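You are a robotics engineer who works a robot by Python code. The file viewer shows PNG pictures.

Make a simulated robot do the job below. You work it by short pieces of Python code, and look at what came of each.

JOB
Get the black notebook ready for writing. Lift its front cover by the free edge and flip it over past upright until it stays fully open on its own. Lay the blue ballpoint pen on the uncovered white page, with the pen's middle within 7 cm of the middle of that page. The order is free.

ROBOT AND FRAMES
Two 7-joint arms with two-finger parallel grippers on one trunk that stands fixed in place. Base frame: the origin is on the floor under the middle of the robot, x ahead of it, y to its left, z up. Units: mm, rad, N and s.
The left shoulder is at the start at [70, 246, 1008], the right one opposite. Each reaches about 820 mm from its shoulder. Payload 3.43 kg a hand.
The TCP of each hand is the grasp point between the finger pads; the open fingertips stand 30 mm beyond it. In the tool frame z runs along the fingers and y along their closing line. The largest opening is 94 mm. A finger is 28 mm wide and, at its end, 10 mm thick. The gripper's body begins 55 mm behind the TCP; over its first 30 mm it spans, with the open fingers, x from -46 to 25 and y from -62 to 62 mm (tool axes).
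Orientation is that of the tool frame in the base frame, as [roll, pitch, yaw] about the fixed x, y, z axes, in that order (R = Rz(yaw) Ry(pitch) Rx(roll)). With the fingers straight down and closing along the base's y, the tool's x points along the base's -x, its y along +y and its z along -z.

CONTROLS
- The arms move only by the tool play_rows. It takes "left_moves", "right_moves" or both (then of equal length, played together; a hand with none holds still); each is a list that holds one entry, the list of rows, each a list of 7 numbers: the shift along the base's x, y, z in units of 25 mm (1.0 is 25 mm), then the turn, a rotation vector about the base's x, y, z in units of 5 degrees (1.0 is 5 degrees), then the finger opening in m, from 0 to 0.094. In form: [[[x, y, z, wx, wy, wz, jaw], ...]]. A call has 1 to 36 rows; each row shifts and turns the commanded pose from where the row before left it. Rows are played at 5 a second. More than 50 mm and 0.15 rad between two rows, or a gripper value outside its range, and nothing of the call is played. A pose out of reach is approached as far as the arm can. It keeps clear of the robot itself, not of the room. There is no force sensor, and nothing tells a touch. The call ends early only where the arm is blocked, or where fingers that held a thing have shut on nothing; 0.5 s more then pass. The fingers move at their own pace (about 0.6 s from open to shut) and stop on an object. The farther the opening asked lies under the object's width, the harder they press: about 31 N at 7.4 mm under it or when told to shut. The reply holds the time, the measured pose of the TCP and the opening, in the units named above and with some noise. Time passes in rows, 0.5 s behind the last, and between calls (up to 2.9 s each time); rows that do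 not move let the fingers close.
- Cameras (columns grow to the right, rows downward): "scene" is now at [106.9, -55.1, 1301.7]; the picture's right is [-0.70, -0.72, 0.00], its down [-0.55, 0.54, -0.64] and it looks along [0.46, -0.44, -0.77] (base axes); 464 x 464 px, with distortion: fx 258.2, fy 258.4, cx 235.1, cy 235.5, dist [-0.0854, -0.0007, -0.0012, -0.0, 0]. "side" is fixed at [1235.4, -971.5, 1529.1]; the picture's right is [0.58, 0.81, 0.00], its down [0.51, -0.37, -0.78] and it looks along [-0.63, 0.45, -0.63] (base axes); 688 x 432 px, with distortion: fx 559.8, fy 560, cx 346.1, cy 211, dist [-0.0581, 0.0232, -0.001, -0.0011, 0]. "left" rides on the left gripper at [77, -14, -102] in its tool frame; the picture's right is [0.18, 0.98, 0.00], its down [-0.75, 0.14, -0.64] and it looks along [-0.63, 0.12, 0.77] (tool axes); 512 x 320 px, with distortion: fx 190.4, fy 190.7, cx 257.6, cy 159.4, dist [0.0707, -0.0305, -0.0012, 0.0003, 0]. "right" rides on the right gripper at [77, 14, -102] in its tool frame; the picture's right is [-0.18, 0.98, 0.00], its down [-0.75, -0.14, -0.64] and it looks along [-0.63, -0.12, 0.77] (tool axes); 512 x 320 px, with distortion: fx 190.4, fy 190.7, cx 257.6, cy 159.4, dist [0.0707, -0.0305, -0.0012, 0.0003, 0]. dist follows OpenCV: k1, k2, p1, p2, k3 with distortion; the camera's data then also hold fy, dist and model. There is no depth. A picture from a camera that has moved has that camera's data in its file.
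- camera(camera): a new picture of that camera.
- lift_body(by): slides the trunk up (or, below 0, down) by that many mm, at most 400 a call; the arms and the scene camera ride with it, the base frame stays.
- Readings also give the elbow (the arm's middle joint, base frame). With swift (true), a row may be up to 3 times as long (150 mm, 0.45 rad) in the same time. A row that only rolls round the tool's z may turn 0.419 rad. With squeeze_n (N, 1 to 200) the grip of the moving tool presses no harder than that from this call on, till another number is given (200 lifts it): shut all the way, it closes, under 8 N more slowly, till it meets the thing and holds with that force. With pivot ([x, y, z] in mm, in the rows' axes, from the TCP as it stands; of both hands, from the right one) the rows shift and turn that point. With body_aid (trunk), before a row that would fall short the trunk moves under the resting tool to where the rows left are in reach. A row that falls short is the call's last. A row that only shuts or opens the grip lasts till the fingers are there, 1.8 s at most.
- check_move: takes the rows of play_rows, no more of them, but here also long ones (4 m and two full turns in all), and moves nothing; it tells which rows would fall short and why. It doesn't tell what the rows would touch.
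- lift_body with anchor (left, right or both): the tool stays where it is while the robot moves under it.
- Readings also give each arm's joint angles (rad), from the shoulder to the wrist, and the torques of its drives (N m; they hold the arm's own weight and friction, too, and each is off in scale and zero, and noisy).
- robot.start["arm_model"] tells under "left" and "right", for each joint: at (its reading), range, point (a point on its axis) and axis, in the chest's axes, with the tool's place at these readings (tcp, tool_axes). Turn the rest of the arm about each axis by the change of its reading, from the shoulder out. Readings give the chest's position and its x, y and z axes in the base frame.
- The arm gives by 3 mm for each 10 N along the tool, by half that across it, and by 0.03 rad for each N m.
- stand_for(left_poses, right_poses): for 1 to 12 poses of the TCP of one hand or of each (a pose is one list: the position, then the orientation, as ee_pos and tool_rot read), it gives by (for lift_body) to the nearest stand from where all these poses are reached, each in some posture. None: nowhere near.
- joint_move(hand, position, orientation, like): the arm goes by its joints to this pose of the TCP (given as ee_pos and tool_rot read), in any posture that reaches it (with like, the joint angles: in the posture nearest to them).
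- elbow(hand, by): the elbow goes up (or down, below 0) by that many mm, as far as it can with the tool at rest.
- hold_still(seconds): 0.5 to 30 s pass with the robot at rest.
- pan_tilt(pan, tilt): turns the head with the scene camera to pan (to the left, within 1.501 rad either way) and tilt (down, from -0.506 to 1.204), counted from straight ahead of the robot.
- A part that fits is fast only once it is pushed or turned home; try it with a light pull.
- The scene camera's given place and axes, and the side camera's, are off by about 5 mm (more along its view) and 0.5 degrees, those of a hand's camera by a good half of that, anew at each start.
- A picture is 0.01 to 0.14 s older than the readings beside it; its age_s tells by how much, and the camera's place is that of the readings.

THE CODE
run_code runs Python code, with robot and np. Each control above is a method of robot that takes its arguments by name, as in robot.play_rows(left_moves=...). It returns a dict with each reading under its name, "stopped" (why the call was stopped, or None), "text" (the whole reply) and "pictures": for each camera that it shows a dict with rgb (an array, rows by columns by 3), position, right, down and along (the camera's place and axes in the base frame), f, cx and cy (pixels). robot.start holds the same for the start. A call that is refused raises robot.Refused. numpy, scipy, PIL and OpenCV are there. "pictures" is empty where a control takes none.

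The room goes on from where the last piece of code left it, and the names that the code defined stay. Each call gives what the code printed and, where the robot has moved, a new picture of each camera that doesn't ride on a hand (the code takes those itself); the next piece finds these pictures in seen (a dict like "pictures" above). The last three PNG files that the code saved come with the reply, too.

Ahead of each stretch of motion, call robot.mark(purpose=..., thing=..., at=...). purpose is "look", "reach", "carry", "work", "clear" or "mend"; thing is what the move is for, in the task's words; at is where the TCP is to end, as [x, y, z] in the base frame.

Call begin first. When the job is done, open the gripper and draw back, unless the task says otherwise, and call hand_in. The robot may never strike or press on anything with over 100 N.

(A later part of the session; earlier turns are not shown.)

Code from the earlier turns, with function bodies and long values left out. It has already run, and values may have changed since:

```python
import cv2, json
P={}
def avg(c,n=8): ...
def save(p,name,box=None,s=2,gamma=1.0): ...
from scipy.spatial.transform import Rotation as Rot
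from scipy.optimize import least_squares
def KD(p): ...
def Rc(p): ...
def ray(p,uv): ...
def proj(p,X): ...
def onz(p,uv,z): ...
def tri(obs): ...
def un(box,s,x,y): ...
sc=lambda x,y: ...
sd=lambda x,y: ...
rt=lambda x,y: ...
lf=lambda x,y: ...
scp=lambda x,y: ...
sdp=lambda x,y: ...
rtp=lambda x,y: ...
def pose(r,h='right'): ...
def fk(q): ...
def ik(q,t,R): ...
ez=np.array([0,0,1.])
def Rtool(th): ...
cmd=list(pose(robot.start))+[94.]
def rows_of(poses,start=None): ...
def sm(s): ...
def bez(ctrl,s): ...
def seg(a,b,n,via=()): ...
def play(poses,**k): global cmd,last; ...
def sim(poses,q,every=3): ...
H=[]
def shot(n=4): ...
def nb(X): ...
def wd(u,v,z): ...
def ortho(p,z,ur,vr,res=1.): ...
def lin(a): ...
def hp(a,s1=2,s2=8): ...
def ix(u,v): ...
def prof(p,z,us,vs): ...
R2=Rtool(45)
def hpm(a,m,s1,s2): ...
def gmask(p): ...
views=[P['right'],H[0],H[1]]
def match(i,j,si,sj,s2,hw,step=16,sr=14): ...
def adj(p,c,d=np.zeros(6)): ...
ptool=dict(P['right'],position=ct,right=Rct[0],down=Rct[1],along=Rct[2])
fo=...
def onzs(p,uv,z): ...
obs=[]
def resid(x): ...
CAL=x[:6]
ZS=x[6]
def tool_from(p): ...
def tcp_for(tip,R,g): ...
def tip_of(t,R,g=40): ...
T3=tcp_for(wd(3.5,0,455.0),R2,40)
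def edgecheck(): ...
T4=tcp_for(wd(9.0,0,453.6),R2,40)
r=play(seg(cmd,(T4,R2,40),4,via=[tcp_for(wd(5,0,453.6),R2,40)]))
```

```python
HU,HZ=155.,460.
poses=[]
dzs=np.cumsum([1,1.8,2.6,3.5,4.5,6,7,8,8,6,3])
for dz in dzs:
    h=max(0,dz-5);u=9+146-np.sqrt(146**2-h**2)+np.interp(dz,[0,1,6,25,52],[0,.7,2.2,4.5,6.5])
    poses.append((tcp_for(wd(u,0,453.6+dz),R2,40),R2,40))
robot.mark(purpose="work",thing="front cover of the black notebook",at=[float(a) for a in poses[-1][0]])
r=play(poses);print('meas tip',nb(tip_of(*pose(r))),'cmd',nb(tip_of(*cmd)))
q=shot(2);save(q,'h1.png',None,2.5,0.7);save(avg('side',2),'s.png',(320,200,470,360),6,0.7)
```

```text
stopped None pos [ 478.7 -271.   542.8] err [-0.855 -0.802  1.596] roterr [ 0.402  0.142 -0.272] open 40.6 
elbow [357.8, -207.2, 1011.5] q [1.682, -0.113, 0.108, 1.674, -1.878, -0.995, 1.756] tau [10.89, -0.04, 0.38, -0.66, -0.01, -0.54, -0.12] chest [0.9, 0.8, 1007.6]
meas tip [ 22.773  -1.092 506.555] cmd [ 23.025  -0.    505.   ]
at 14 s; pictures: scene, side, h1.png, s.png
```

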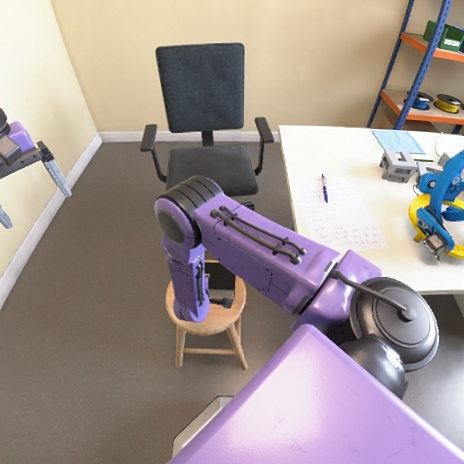

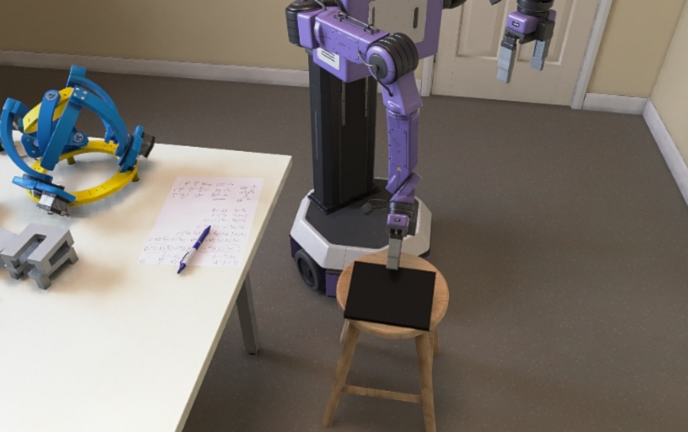

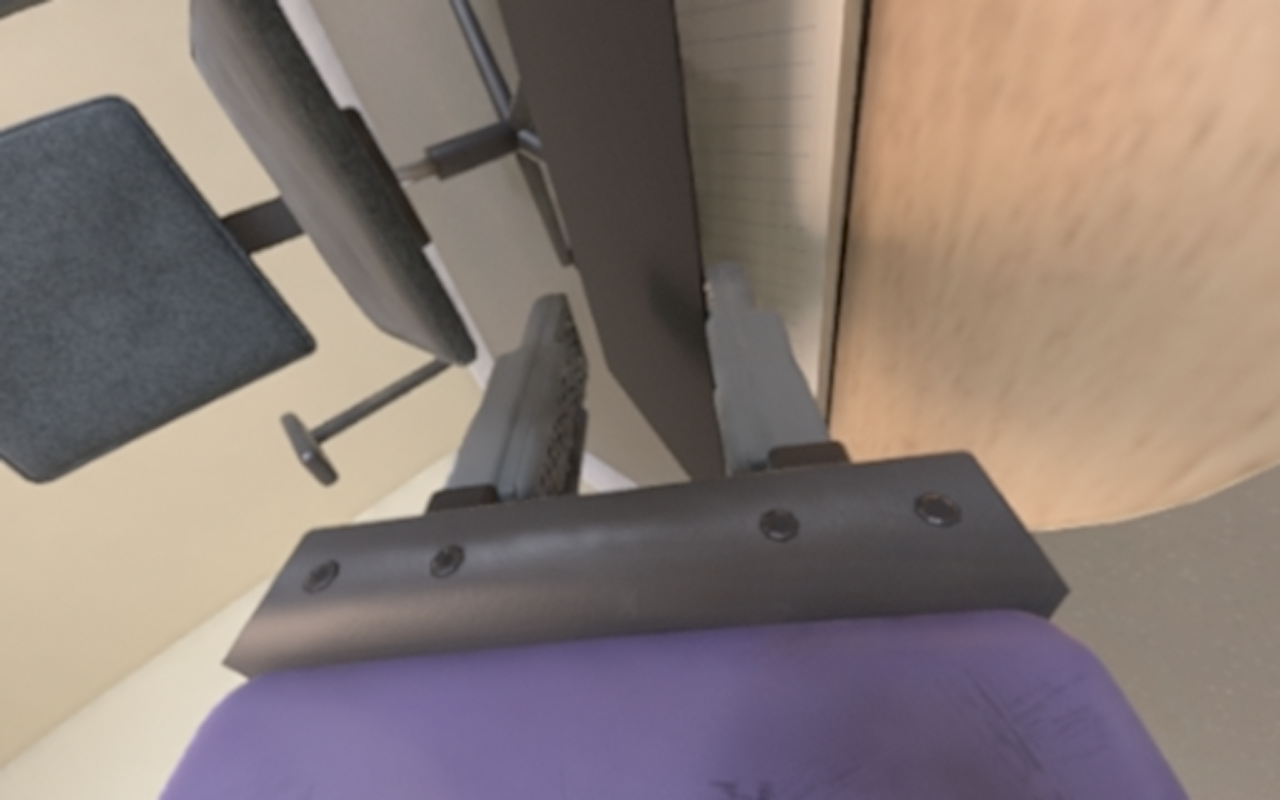

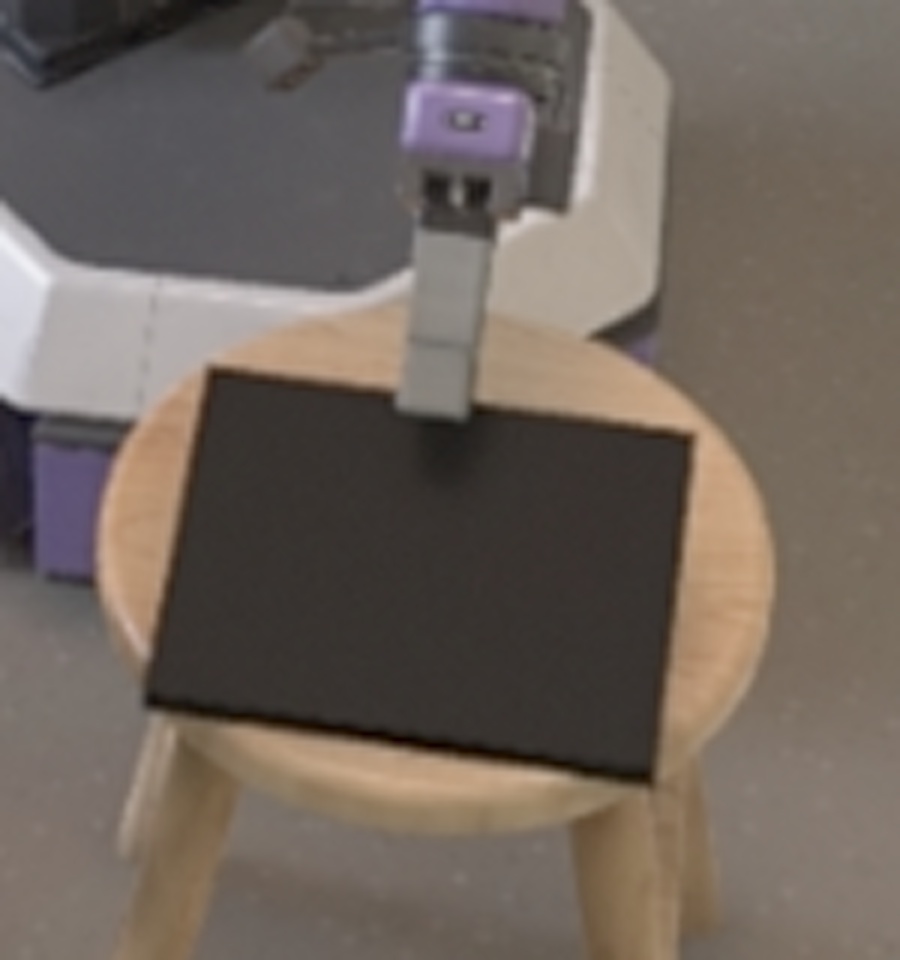

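```python
p=adj(H[-1],CAL)
for uv in [(870,10),(852,200),(836,400)]: print('foot',nb(onz(p,un((0,0),2.5,*uv),ZS)))
for uv in [(677,10),(690,150),(701,250)]:
    o,d=ray(p,un((0,0),2.5,*uv))
    for hu in (155,158,161):
        ks=np.arange(60,200,.1);X=nb(o+ks[:,None]*d);i=np.argmin(abs(np.hypot(X[:,0]-hu,X[:,2]-HZ)-148));print(hu,X[i],end=' ')
    print()
def arc_pose(phi,rad,th,g,v=0):
    R=Rtool(th);a=np.radians(phi)
    return (tcp_for(wd(HU-rad*np.cos(a),v,HZ+rad*np.sin(a)),R,g),R,g)
for phi,th in [(110,75),(120,80),(125,85),(130,90),(140,95)]:
    t,R,g=arc_pose(phi,126,th,30);w=t-190*R[:,2];print(phi,th,t,w,np.linalg.norm(w-[70,-246,1008]),robot.stand_for(right_poses=[[*map(float,t),*map(float,Rot.from_matrix(R).as_euler('xyz'))]])['text'])
```

```text
foot [  8.862 -61.425 447.145]
foot [  8.798 -14.294 447.145]
foot [  7.954  70.947 447.145]
155 [ 16.024 -72.967 510.937] 158 [ 18.178 -72.83  508.574] 161 [ 20.398 -72.688 506.137] 
155 [ 16.215 -48.873 511.518] 158 [ 18.385 -48.093 509.157] 161 [ 20.555 -47.312 506.797] 
155 [ 16.261 -25.4   511.628] 158 [ 18.433 -23.994 509.27 ] 161 [ 20.605 -22.588 506.913] 
110 75 [ 609.655 -407.535  611.572] [ 575.836 -371.835  795.098] 563.055991351919 by: -200.0
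120 80 [ 625.312 -424.063  601.477] [ 602.622 -400.111  788.59 ] 596.3030589177037 by: -200.0
125 85 [ 633.599 -432.811  594.511] [ 622.211 -420.789  783.788] 621.0951234456143 by: -200.0
130 90 [ 641.437 -441.084  586.522] [ 641.437 -441.084  776.522] 646.6689875464831 by: None
140 95 [ 653.874 -454.213  569.465] [ 665.262 -466.234  758.742] 681.8867384581463 by: None
at 14 s; pictures: scene, side
```

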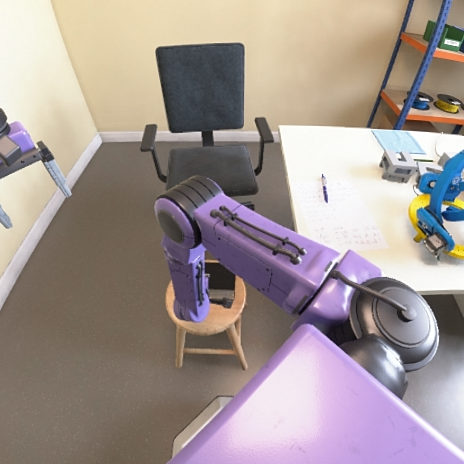

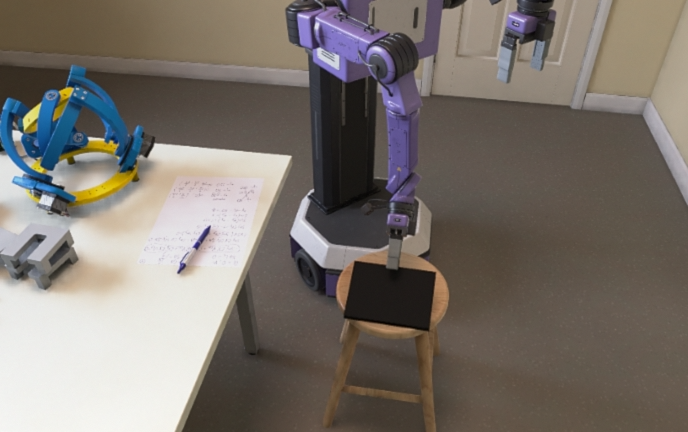

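```python
from scipy.interpolate import PchipInterpolator as PC
HU=157.
tp=nb(tip_of(*cmd));ph0=np.degrees(np.arctan2(tp[2]-HZ,HU-tp[0]));r0=np.hypot(tp[2]-HZ,HU-tp[0])
ks=[0,2,7,11,16,21,24,28]
phi=PC(ks,[ph0,ph0+5,46,66,94,115,119,116]);rad=PC(ks,[r0,r0-2,130,124,110,107,117,142]);th=PC(ks,[45,45,47,54,65,73,75,76])
poses=[arc_pose(float(phi(i)),float(rad(i)),float(th(i)),40) for i in range(1,29)]
c=robot.check_move(right_moves=[rows_of(poses)]);print(c['text'])
if 'every row is in reach' in c['text']:
    robot.mark(purpose="work",thing="front cover of the black notebook",at=[float(a) for a in poses[-1][0]])
    r=play(poses)
    q=shot(1);save(q,'h1.png',None,2.5,0.7)
```

```text
every row is in reach
stopped None pos [ 626.8 -428.3  623.2] err [-1.137 -1.466  1.334] roterr [ 0.24   0.226 -0.33 ] open 40.6 
elbow [322.5, -386.9, 1003.3] q [1.656, 0.555, 0.52, 0.942, -0.813, -0.857, -0.298] tau [13.22, -0.81, 4.24, -3.6, -0.13, 0.07, -0.14] chest [-0.3, 0.7, 1009.2]
at 20 s; pictures: scene, side, h1.png
```

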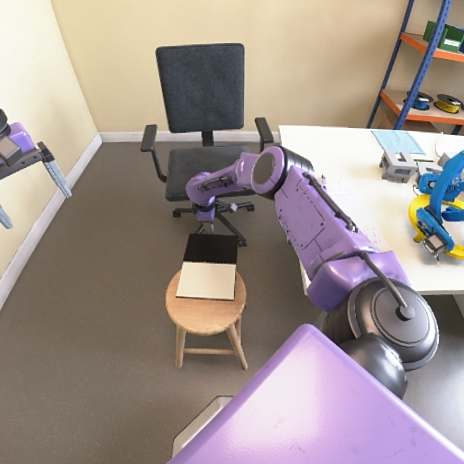

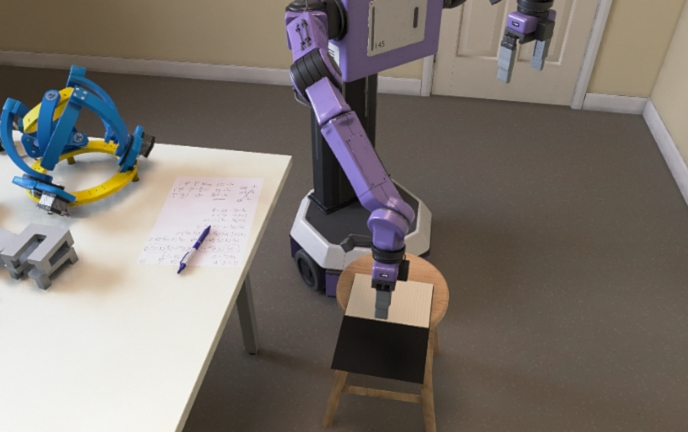

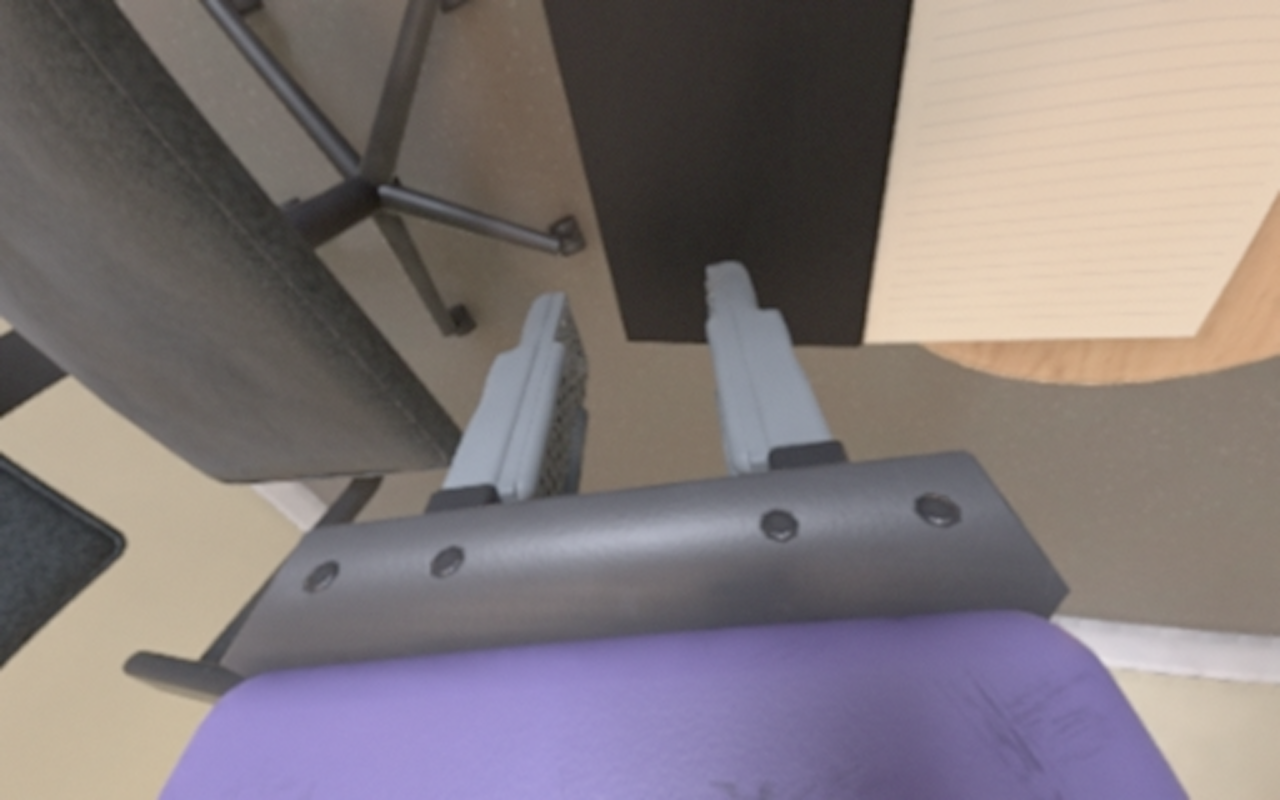

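```python
p=adj(H[-1],CAL)
for uv in [(862,344),(1198,335),(912,5),(1275,200),(628,339),(545,5)]: print(uv,nb(onz(p,un((0,0),2.5,*uv),459.3)))
S1=avg('side',3);C1=avg('scene',3)
save(S1,'s.png',(320,240,470,400),6,0.7);save(C1,'c.png',(160,220,260,330),9,0.7)
pr=adj(P['right'],CAL);rtp=lambda x,y:(pr,un((20,65),9,x,y))
a=tri([scp(388,517),sdp(484,392),rtp(407,138)]);b=tri([scp(329,168),sdp(287,682),rtp(283,755)]);print(a,b)
for z in (748,752,756): print(z,onz(*rtp(407,138),z),onz(*rtp(283,755),z),onz(*rtp(268,548),z))
def Rdown(x):
    x=np.array([x[0],x[1],0.]);x/=np.linalg.norm(x);return np.array([x,np.cross(-ez,x),-ez]).T
PD=(a[0]-b[0]);PD[2]=0;PD/=np.linalg.norm(PD);PCN=(a[0]+b[0])/2
Rp=Rdown(PD);Tp=np.r_[(PCN+4*PD)[:2],838]
path=seg(cmd,(Tp,Rp,40),24,via=[np.array([590,-430,860.]),np.array([430,-640,930.]),Tp+[0,0,45]])
for t,R,g in path[::2]: print(nb(t),nb(t+R@[100,14,-102]))
rw=np.array(rows_of(path));print(np.linalg.norm(rw[:,:3],axis=1).max()*25,np.linalg.norm(rw[:,3:6],axis=1).max()*.0873)
print(robot.check_move(right_moves=[rows_of(path)])['text'])
```

```text
(862, 344) [159.277 103.043 459.3  ]
(1198, 335) [ 11.816 101.764 459.3  ]
(912, 5) [157.801 -52.422 459.3  ]
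(1275, 200) [ 12.24   35.454 459.3  ]
(628, 339) [305.588  95.4   459.3  ]
(545, 5) [304.855 -79.379 459.3  ]
(array([ 330.659, -672.021,  751.751]), [array([ 0. , -0.1]), array([2.1, 1.2]), array([-5.3, -1.6])]) (array([ 424.389, -787.029,  750.636]), [array([0. , 0.4]), array([1.9, 1.1]), array([-4.1,  0.5])])
748 [ 334.186 -670.821  748.   ] [ 425.954 -783.266  748.   ] [ 388.129 -748.418  748.   ]
752 [ 333.566 -666.778  752.   ] [ 423.916 -777.486  752.   ] [ 386.676 -743.176  752.   ]
756 [ 332.946 -662.735  756.   ] [ 421.879 -771.706  756.   ] [ 385.222 -737.934  756.   ]
[232.09   -0.637 626.664] [ 193.092 -100.414  722.182]
[229.179  -7.543 660.949] [ 184.723 -105.457  756.01 ]
[226.425 -28.604 716.285] [ 172.341 -122.254  810.649]
[227.014 -70.167 776.954] [ 160.791 -156.368  870.676]
[ 232.379 -131.157  829.419] [ 153.43  -206.248  922.845]
[ 241.732 -202.521  865.154] [ 151.407 -263.051  958.842]
[ 252.756 -271.387  881.664] [ 153.972 -314.92   976.251]
[ 262.842 -326.689  881.757] [ 159.327 -352.417  977.792]
[ 270.18  -363.126  871.498] [ 165.519 -372.089  969.302]
[ 274.279 -381.891  857.673] [ 171.046 -376.782  957.256]
[ 275.831 -388.544  845.719] [ 175.047 -373.275  946.761]
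[ 276.101 -389.648  838.912] [ 177.15  -368.955  940.797]
40.86286606787213 0.10349494182885809
every row is in reach
at 20 s; pictures: scene, side, s.png, c.png
```

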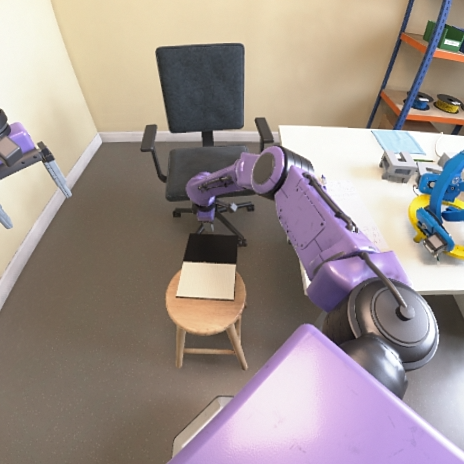

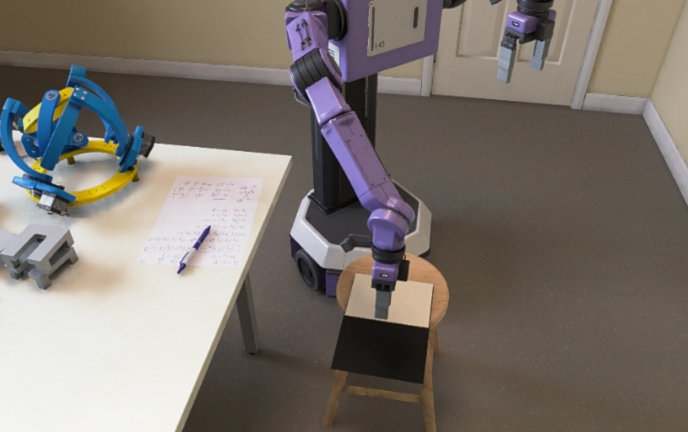

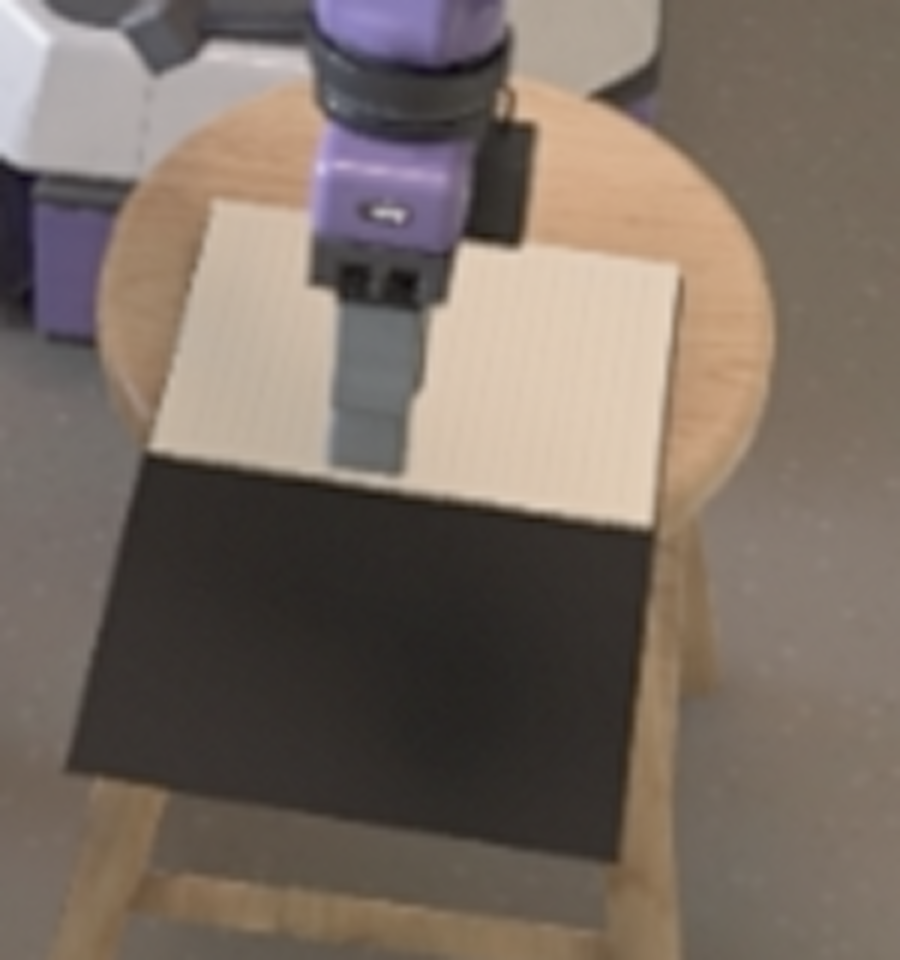

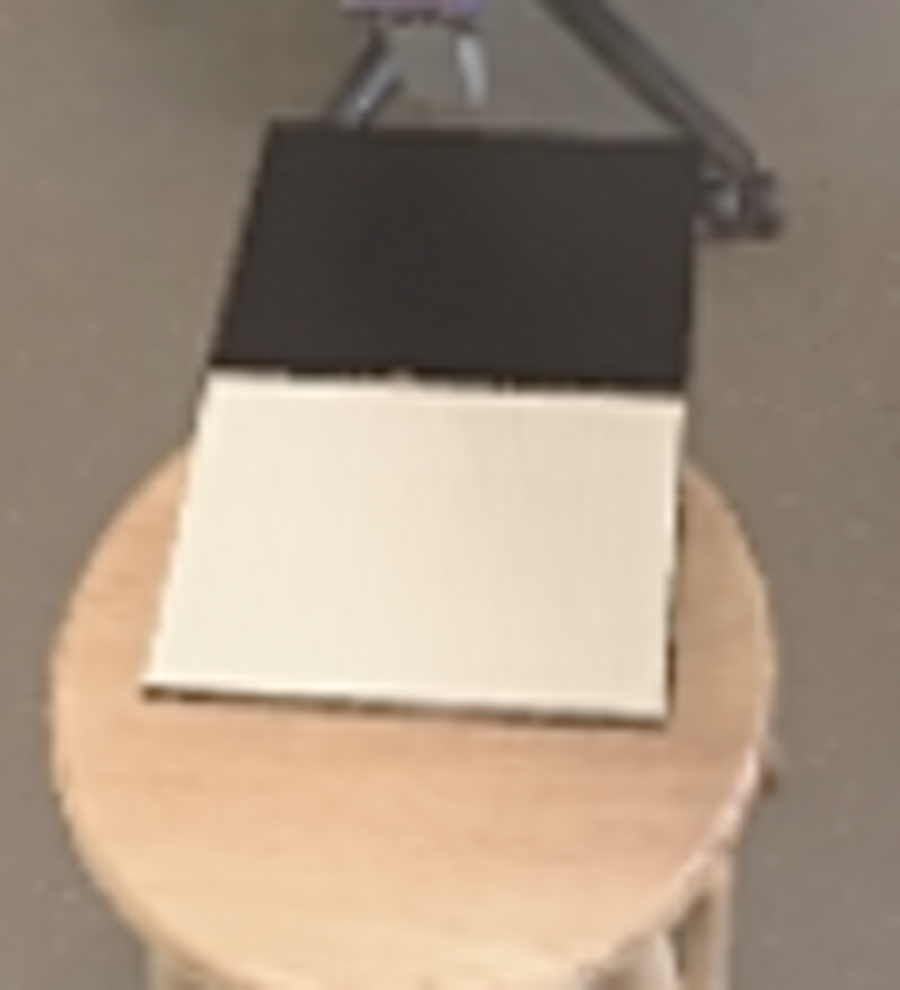

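```python
Tp=np.array([376.5,-723,830.])
path=seg(cmd,(Tp,Rp,40),24,via=[np.array([590,-430,850.]),np.array([430,-640,915.]),Tp+[0,0,45]])
robot.mark(purpose="reach",thing="blue ballpoint pen",at=[float(a) for a in Tp])
r=play(path)
```

```text
stopped None pos [ 376.9 -724.8  831.2] err [ 0.4 -1.8  1.2] roterr [ 0.416 -0.149 -0.15 ] open 40.6 
elbow [168.8, -488.6, 1135.0] q [2.658, 0.939, -0.543, 1.063, -0.033, -1.353, 0.459] tau [6.76, -17.39, 2.87, -4.43, -0.14, 0.13, -0.04] chest [-0.1, -0.6, 1008.2]
at 25 s; pictures: scene, side
```

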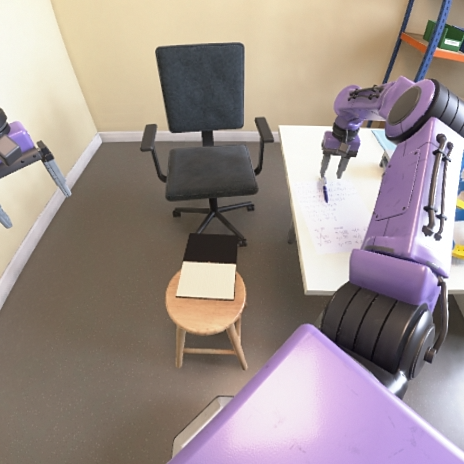

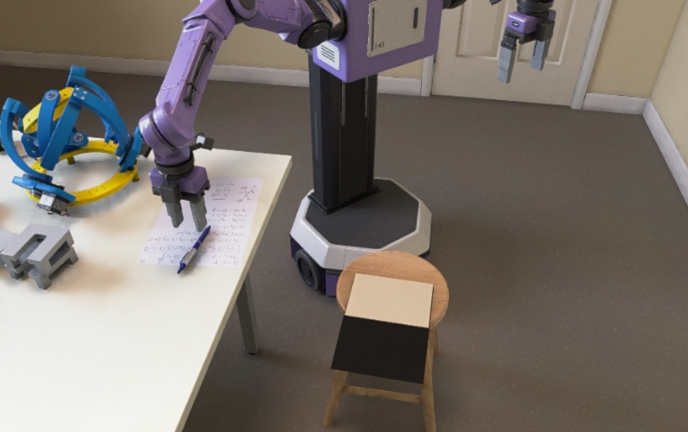

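```python
q=shot(4);HP=q;save(q,'h1.png',None,2.5,1.0);save(q,'h1z.png',(190,0,320,200),5,1.0)
p=adj(q,CAL);print(tool_from(p))
```

```text
(array([ 374.296, -724.362,  831.85 ]), array([[-0.629,  0.777,  0.001],
       [ 0.777,  0.629,  0.006],
       [ 0.004,  0.005, -1.   ]]))
at 25 s; pictures: h1.png, h1z.png
```

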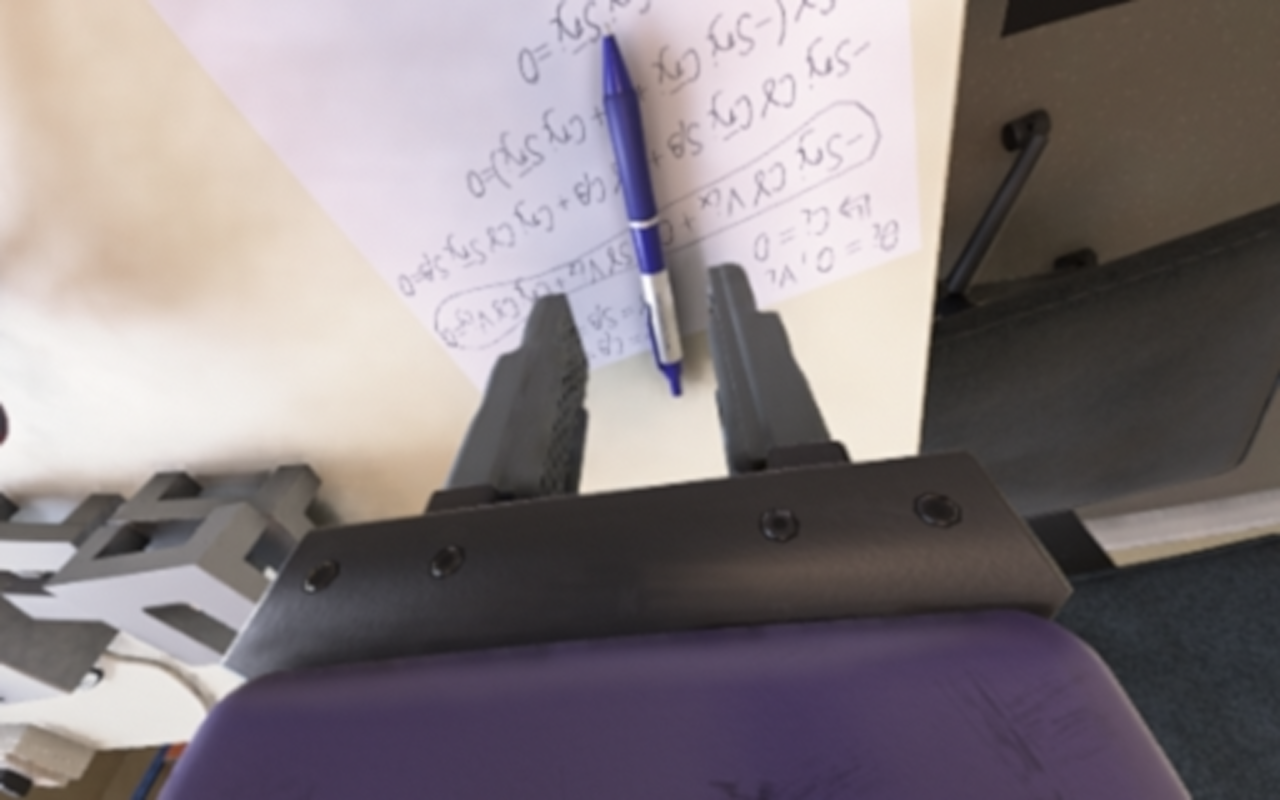

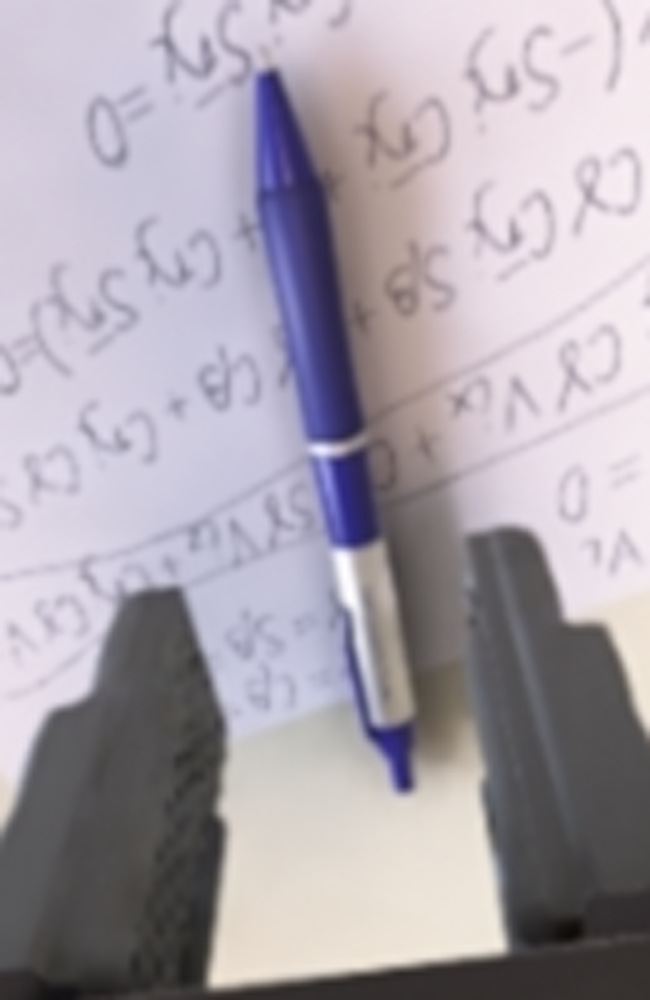

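```python
ph=adj(HP,CAL);hz=lambda x,y:(ph,un((190,0),5,x,y))
print(tri([hz(267,70),rtp(407,140)]));print(tri([hz(404,790),rtp(283,750)]))
print(tri([(ph,un((0,0),2.5,919,246)),(pr,un((0,0),2,266,320))]))
ur=(215,320);vr=(-470,-315)
out=[]
for z in np.arange(738,754,1.):
    a=ortho(ph,z,ur,vr,.5);b=ortho(pr,z,(ur[0]-8,ur[1]+8),(vr[0]-8,vr[1]+8),.5)
    fa=np.clip(hp(a,2,6),-.03,.03);fb=np.clip(hp(b,1,6),-.03,.03)
    res_=[]
    for c0,c1 in [(0,110),(210,310)]:
        m=cv2.matchTemplate(fb[:,c0:c1+32],fa[:,c0:c1],cv2.TM_CCOEFF_NORMED);i,j=np.unravel_index(m.argmax(),m.shape);res_+=[(i-16)/2,(j-16)/2,m.max()]
    print(z,np.array(res_))
t,R=tool_from(ph)
for z in (750,753):
    for n,uv in [('tip',(267,70)),('button',(404,790)),('l',(327,520)),('r',(376,512)),('l',(258,200)),('r',(327,190)),('clip',(345,607))]: print(z,n,R.T@(onz(*hz(*uv),z)-t),onz(*hz(*uv),z))
```

```text
(array([ 334.168, -671.171,  747.942]), [array([0.4, 0.1]), array([-0.2, -0.2])])
(array([ 424.549, -781.771,  748.261]), [array([0.2, 0.1]), array([-0.1, -0.1])])
(array([ 475.057, -673.524,  741.109]), [array([1. , 0.8]), array([-0.1, -0.7])])
738.0 [-3.5    2.     0.709 -3.5    1.5    0.268]
739.0 [-2.5    1.5    0.705 -3.     1.     0.255]
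740.0 [-2.     0.5    0.697 -2.     1.     0.252]
741.0 [-1.    0.    0.7  -1.5   0.5   0.25]
742.0 [-0.5   -0.5    0.698 -0.5    0.     0.244]
743.0 [ 0.5   -1.     0.693  0.    -0.5    0.238]
744.0 [ 1.    -1.5    0.693  1.    -1.     0.227]
745.0 [ 1.5   -2.     0.684  1.5   -1.     0.219]
746.0 [ 2.5   -2.5    0.68   2.    -1.5    0.214]
747.0 [ 3.    -3.     0.672  3.    -2.     0.205]
748.0 [ 4.    -3.5    0.66   3.5   -2.5    0.198]
749.0 [ 4.5   -4.5    0.654  4.5   -3.     0.189]
750.0 [ 5.5   -5.     0.65   5.    -3.5    0.181]
751.0 [ 6.    -5.5    0.648  5.5   -3.5    0.173]
752.0 [ 6.5   -6.     0.639  6.5   -4.     0.169]
753.0 [ 7.5   -6.5    0.637  7.    -4.5    0.161]
750 tip [66.513  1.827 82.109] [ 333.95  -671.052  750.   ]
750 button [-74.888   2.492  81.582] [ 423.456 -780.522  750.   ]
750 l [-3.061 -2.781 81.827] [ 374.155 -728.02   750.   ]
750 r [-3.239  7.085 81.871] [ 381.934 -721.949  750.   ]
750 l [51.102 -3.409 82.028] [ 339.579 -686.324  750.   ]
750 r [50.379  7.771 82.075] [ 348.722 -679.849  750.   ]
750 clip [-22.623  -2.733  81.754] [ 386.503 -743.192  750.   ]
753 tip [66.672  2.06  79.111] [ 334.027 -670.799  753.   ]
753 button [-72.399   2.714  78.592] [ 422.059 -778.465  753.   ]
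753 l [-1.755 -2.472 78.834] [ 373.57  -726.829  753.   ]
753 r [-1.931  7.232 78.877] [ 381.221 -720.858  753.   ]
753 l [51.515 -3.09  79.031] [ 339.564 -685.82   753.   ]
753 r [50.804  7.906 79.077] [ 348.557 -679.452  753.   ]
753 clip [-20.995  -2.425  78.762] [ 385.715 -741.751  753.   ]
at 25 s; pictures: none, as the robot has not moved
```

```python
Tg=np.array([379.6,-724.4,773.2])
robot.mark(purpose="reach",thing="blue ballpoint pen",at=[float(a) for a in Tg])
r=play(seg(cmd,(Tg,Rp,30),7))
q=shot(3);save(q,'h1z.png',(190,20,330,220),5,1.0)
p=adj(q,CAL);t,R=tool_from(p);print(t)
print([(proj(p,X)[0]-[190,20]+.5)*5-.5 for X in ([334.17,-671.17,747.94],[424.55,-781.77,748.26])])
```

```text
stopped None pos [ 379.1 -727.   775.5] err [-0.5 -2.6  2.3] roterr [ 0.372 -0.185 -0.207] open 30.3 
elbow [180.4, -495.0, 1106.1] q [2.492, 1.004, -0.445, 1.026, -0.058, -1.246, 0.415] tau [6.55, -15.13, 2.91, -4.27, -0.04, 0.22, -0.15] chest [-0.1, -0.6, 1008.2]
[ 378.762 -726.673  774.019]
[array([205.084, -36.616]), array([406.105, 857.9  ])]
at 27 s; pictures: scene, side, h1z.png
```

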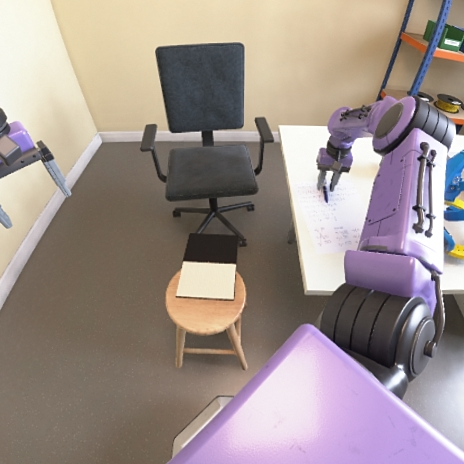

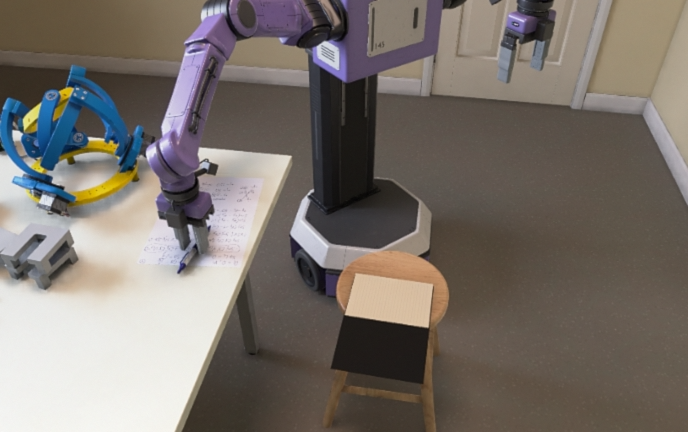

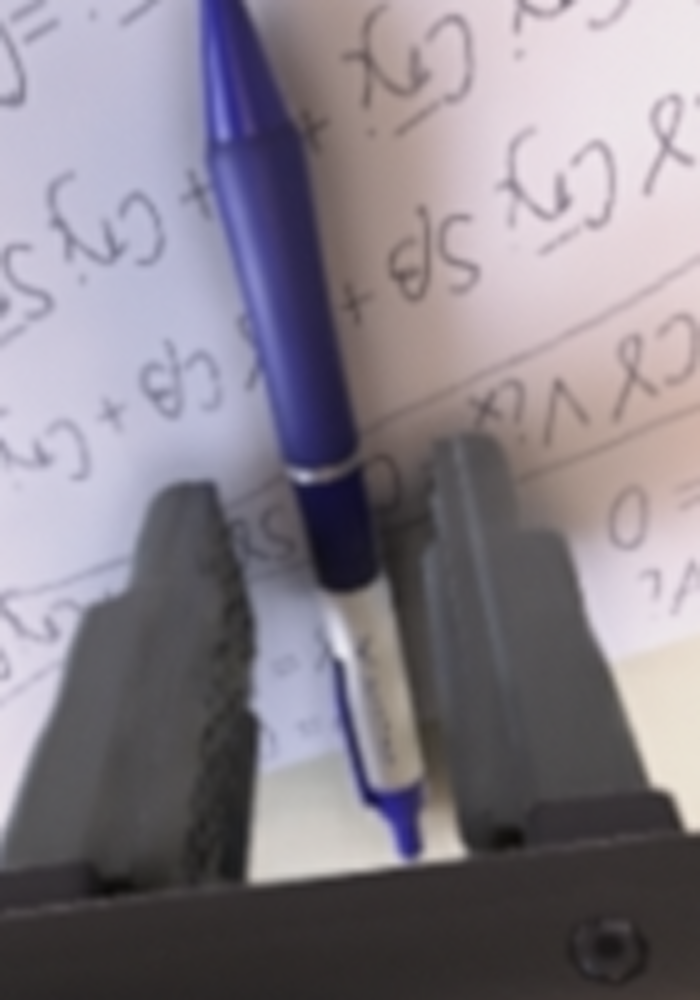

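```python
pg=adj(H[-1],CAL)
ur=(215,262);vr=(-470,-315)
for z in np.arange(738,748,1.):
    a=ortho(ph,z,ur,vr,.25);b=ortho(pg,z,(ur[0]-5,ur[1]+5),(vr[0]-5,vr[1]+5),.25)
    fa=np.clip(hp(a,2,10),-.05,.05);fb=np.clip(hp(b,2.5,10),-.05,.05)
    res_=[]
    for c0,c1 in [(0,200),(420,620)]:
        m=cv2.matchTemplate(fb[:,c0:c1+40],fa[:,c0:c1],cv2.TM_CCOEFF_NORMED);y,x=np.unravel_index(m.argmax(),m.shape)
        dy=y-20+.5*(m[y-1,x]-m[y+1,x])/(m[y-1,x]-2*m[y,x]+m[y+1,x]);dx=x-20+.5*(m[y,x-1]-m[y,x+1])/(m[y,x-1]-2*m[y,x]+m[y,x+1])
        res_+=[dy/4,dx/4,m.max()]
    print(z,np.array(res_))
```

```text
738.0 [-1.15  -0.65   0.832 -1.032 -1.303  0.966]
739.0 [-1.092 -0.593  0.827 -0.943 -1.46   0.965]
740.0 [-1.032 -0.533  0.824 -0.847 -1.645  0.955]
741.0 [-0.968 -0.474  0.816 -0.796 -1.8    0.959]
742.0 [-0.901 -0.412  0.801 -0.703 -1.957  0.955]
743.0 [-0.838 -0.355  0.789 -0.602 -2.145  0.941]
744.0 [-0.772 -0.296  0.782 -0.543 -2.3    0.94 ]
745.0 [-0.706 -0.239  0.77  -0.442 -2.457  0.931]
746.0 [-0.635 -0.184  0.751 -0.341 -2.647  0.915]
747.0 [-0.561 -0.132  0.735 -0.294 -2.805  0.912]
at 27 s; pictures: none, as the robot has not moved
```

```python
def matchv(pa,pb,z,ur,vr,s1a,s1b,excl,res=.5,hw=16,sr=10,step=12,thr=.75):
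    uu,vv=np.meshgrid(np.arange(ur[1],ur[0],-res),np.arange(vr[1],vr[0],-res),indexing='ij')
    Bi=np.clip(hp(ortho(pa,z,ur,vr,res),s1a,6),-.05,.05);Bj=np.clip(hp(ortho(pb,z,ur,vr,res),s1b,6),-.05,.05);out=[]
    for a in range(hw+sr,uu.shape[0]-hw-sr,step):
        for b in range(hw+sr,uu.shape[1]-hw-sr,step):
            if excl(uu[a,b],vv[a,b]):continue
            m=cv2.matchTemplate(Bj[a-hw-sr:a+hw+sr+1,b-hw-sr:b+hw+sr+1],Bi[a-hw:a+hw+1,b-hw:b+hw+1],cv2.TM_CCOEFF_NORMED)
            y,x=np.unravel_index(m.argmax(),m.shape)
            if m.max()<thr or not(0<y<2*sr and 0<x<2*sr):continue
            Hh=np.array([[m[y-1,x]-2*m[y,x]+m[y+1,x],0],[0,m[y,x-1]-2*m[y,x]+m[y,x+1]]]);Hh[0,1]=Hh[1,0]=(m[y+1,x+1]+m[y-1,x-1]-m[y+1,x-1]-m[y-1,x+1])/4
            if np.linalg.eigvalsh(Hh).max()>-.03:continue
            d=-np.linalg.solve(Hh,[(m[y+1,x]-m[y-1,x])/2,(m[y,x+1]-m[y,x-1])/2])+[y-sr,x-sr]
            out.append((uu[a,b],vv[a,b],-d[0]*res,-d[1]*res))
    m=np.array(out);zz=np.full(len(m),z)
    return proj(pa,wd(m[:,0],m[:,1],zz)),proj(pb,wd(m[:,0]+m[:,2],m[:,1]+m[:,3],zz))
pc=np.array([379.3,-726.5,742.]);side_=np.cross(PD,ez)
ex=lambda u,v:abs((wd(u,v,742)-pc)@side_)<(17 if u<255 else 50) and u>195
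o1=matchv(ph,pr,742.,(180,330),(-520,-295),2,1,ex);o2=matchv(pg,pr,742.,(180,330),(-520,-295),2.2,1,ex);o3=matchv(pg,ph,742.,(180,330),(-520,-295),1.3,1,ex)
print(len(o1[0]),len(o2[0]),len(o3[0]))
views2=views+[HP,H[-1]]
obs2=[(i,j,a,b,s,0) for i,j,a,b,s in obs]+[(3,0,*o1,.6,1),(4,0,*o2,.6,1),(4,3,*o3,.3,1)]
def resid2(x):
    c=x[:6];zs=x[[6,9]];dl=x[7];w=x[8];ds=x[10:].reshape(-1,6)
    vs=[adj(p,c,d) for p,d in zip(views2,ds)]
    r=[c[:3]/2.5,c[3:]/.005,(ds[:,:3]/.7).ravel(),(ds[:,3:]/.0015).ravel(),[(dl-1)/1,(w-14)/.7]]
    pt=adj(ptool,c)
    for sx,sy,g,uv in fo:r.append((proj(pt,[sx*w,sy*(g/2+dl),30])[0]-uv)/.6)
    for i,j,a,b,s,k in obs2:r.append(((onzs(vs[i],a,zs[k])-onzs(vs[j],b,zs[k]))[:,:2]/s).ravel())
    return np.concatenate(r)
f=least_squares(resid2,np.r_[CAL,447,1,14,742,np.zeros(30)],loss='soft_l1',x_scale='jac');x2=f.x;sd_=np.sqrt(np.diag(np.linalg.inv(f.jac.T@f.jac)))
print(x2[:10],sd_[:10]);print(x2[10:].reshape(-1,6))
pt2=adj(ptool,x2[:6]);pg2=adj(H[-1],x2[:6],x2[-6:]);R=Rc(pg2).T@Rc(pt2);t=pg2['position']-R@pt2['position'];print('tcp',t,'gap',t[2]-30-x2[9])
for z in (738,742,746):
    a,b,c,d=[onz(ph,un((0,0),2.5,*uv),z) for uv in [(919,246),(908,2),(478,386),(152,2)]]
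    e=(b-a)/np.linalg.norm(b-a);print(z,np.linalg.norm(np.cross(c-a,e)),np.linalg.norm(np.cross(d-a,e)))
save(avg('side',4),'s.png',(165,205,230,285),13)
```

```text
135 128 256
[  1.455  -0.715   1.03    0.007   0.002   0.002 447.756   1.093  14.047 742.665] [0.409 0.471 1.443 0.002 0.002 0.002 1.325 0.398 0.25  2.051]
[[-0.509  0.378  0.617 -0.     0.    -0.001]
 [-0.345  0.974 -0.494 -0.001 -0.     0.002]
 [ 0.329 -1.072  0.106  0.001  0.     0.002]
 [ 0.413 -0.335  0.308 -0.001 -0.001 -0.001]
 [-0.331 -0.186 -2.131  0.001  0.     0.   ]]
tcp [ 377.75  -725.646  775.63 ] gap 2.9652332858190675
738 211.73176650121846 213.5795126591641
742 207.36644859276677 209.17609938350887
746 203.00113068431523 204.77268610785356
at 27 s; pictures: s.png
```

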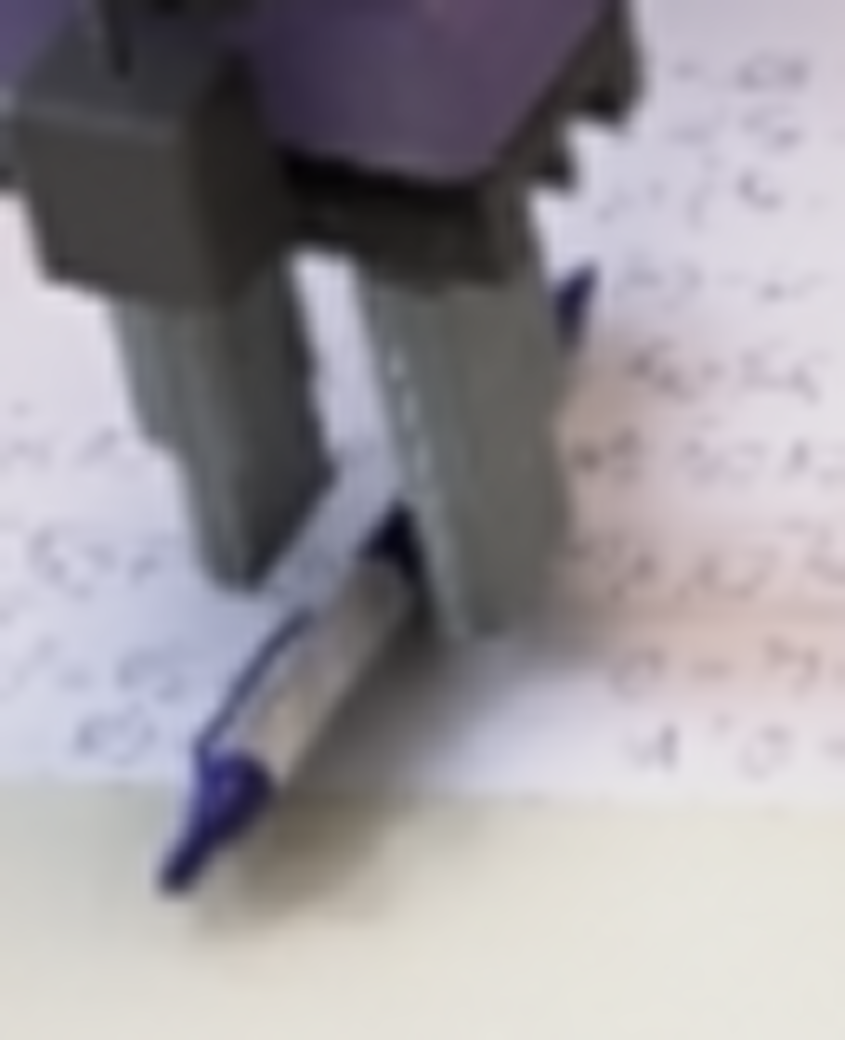

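```python
S2=avg('side',2);su=lambda x,y:un((165,205),13,x,y)
pt=adj(ptool,CAL);pg=adj(H[-1],CAL);t,R=tool_from(pg)
offs=[]
for X,uv in [([-14,-16.3,30],(255,592)),([14,-16.3,30],(333,478)),([-14,16.3,30],(443,634))]:
    o=su(*uv)-proj(S2,t+R@X)[0];offs.append(o);print(o)
o=np.mean(offs,0)
hu=lambda x,y:un((190,20),5,x,y)
for n,a,b in [('button',(174,885),(408,856)),('tip',(590,270),(205,-37)),('blue/white top',(385,555),(348,592)),('white/blue top',(240,757),(392,792))]:
    X,e=tri([(S2,su(*a)-o),(pg,hu(*b))]);print(n,R.T@(X-t),e)
```

```text
[-4.322 -4.455]
[-4.648 -4.257]
[-4.319 -4.102]
button [-75.185   1.544  29.437] [array([-0.4, -0.1]), array([ 0.6, -0.4])]
tip [71.284  0.057 30.423] [array([-0.3,  0. ]), array([ 0.9, -0.9])]
blue/white top [-5.515  2.009 24.5  ] [array([-0.6, -0.1]), array([ 1.2, -0.8])]
white/blue top [-51.67    1.447  25.055] [array([-0.3, -0.1]), array([ 0.5, -0.3])]
at 27 s; pictures: none, as the robot has not moved
```

```python
Tg2=Tg+np.array([.4,.3,-3.2])
robot.mark(purpose="reach",thing="blue ballpoint pen",at=[float(a) for a in Tg2])
poses=[((Tg+Tg2)/2,Rp,26),(Tg2,Rp,21),(Tg2,Rp,17),(Tg2,Rp,0)]
r=play(poses,squeeze_n=15)
q=shot(2);save(q,'h1z.png',(190,0,330,220),4.5,1.0)
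```

```text
stopped None pos [ 379.6 -727.5  771.9] err [-0.4 -3.4  1.9] roterr [ 0.416 -0.149 -0.207] open 10.5 
elbow [181.7, -497.9, 1108.6] q [2.48, 1.007, -0.438, 1.023, -0.058, -1.241, 0.414] tau [7.15, -15.55, 2.64, -4.3, -0.11, 0.11, -0.12] chest [-0.2, -0.4, 1008.2]
at 28 s; pictures: scene, side, h1z.png
```

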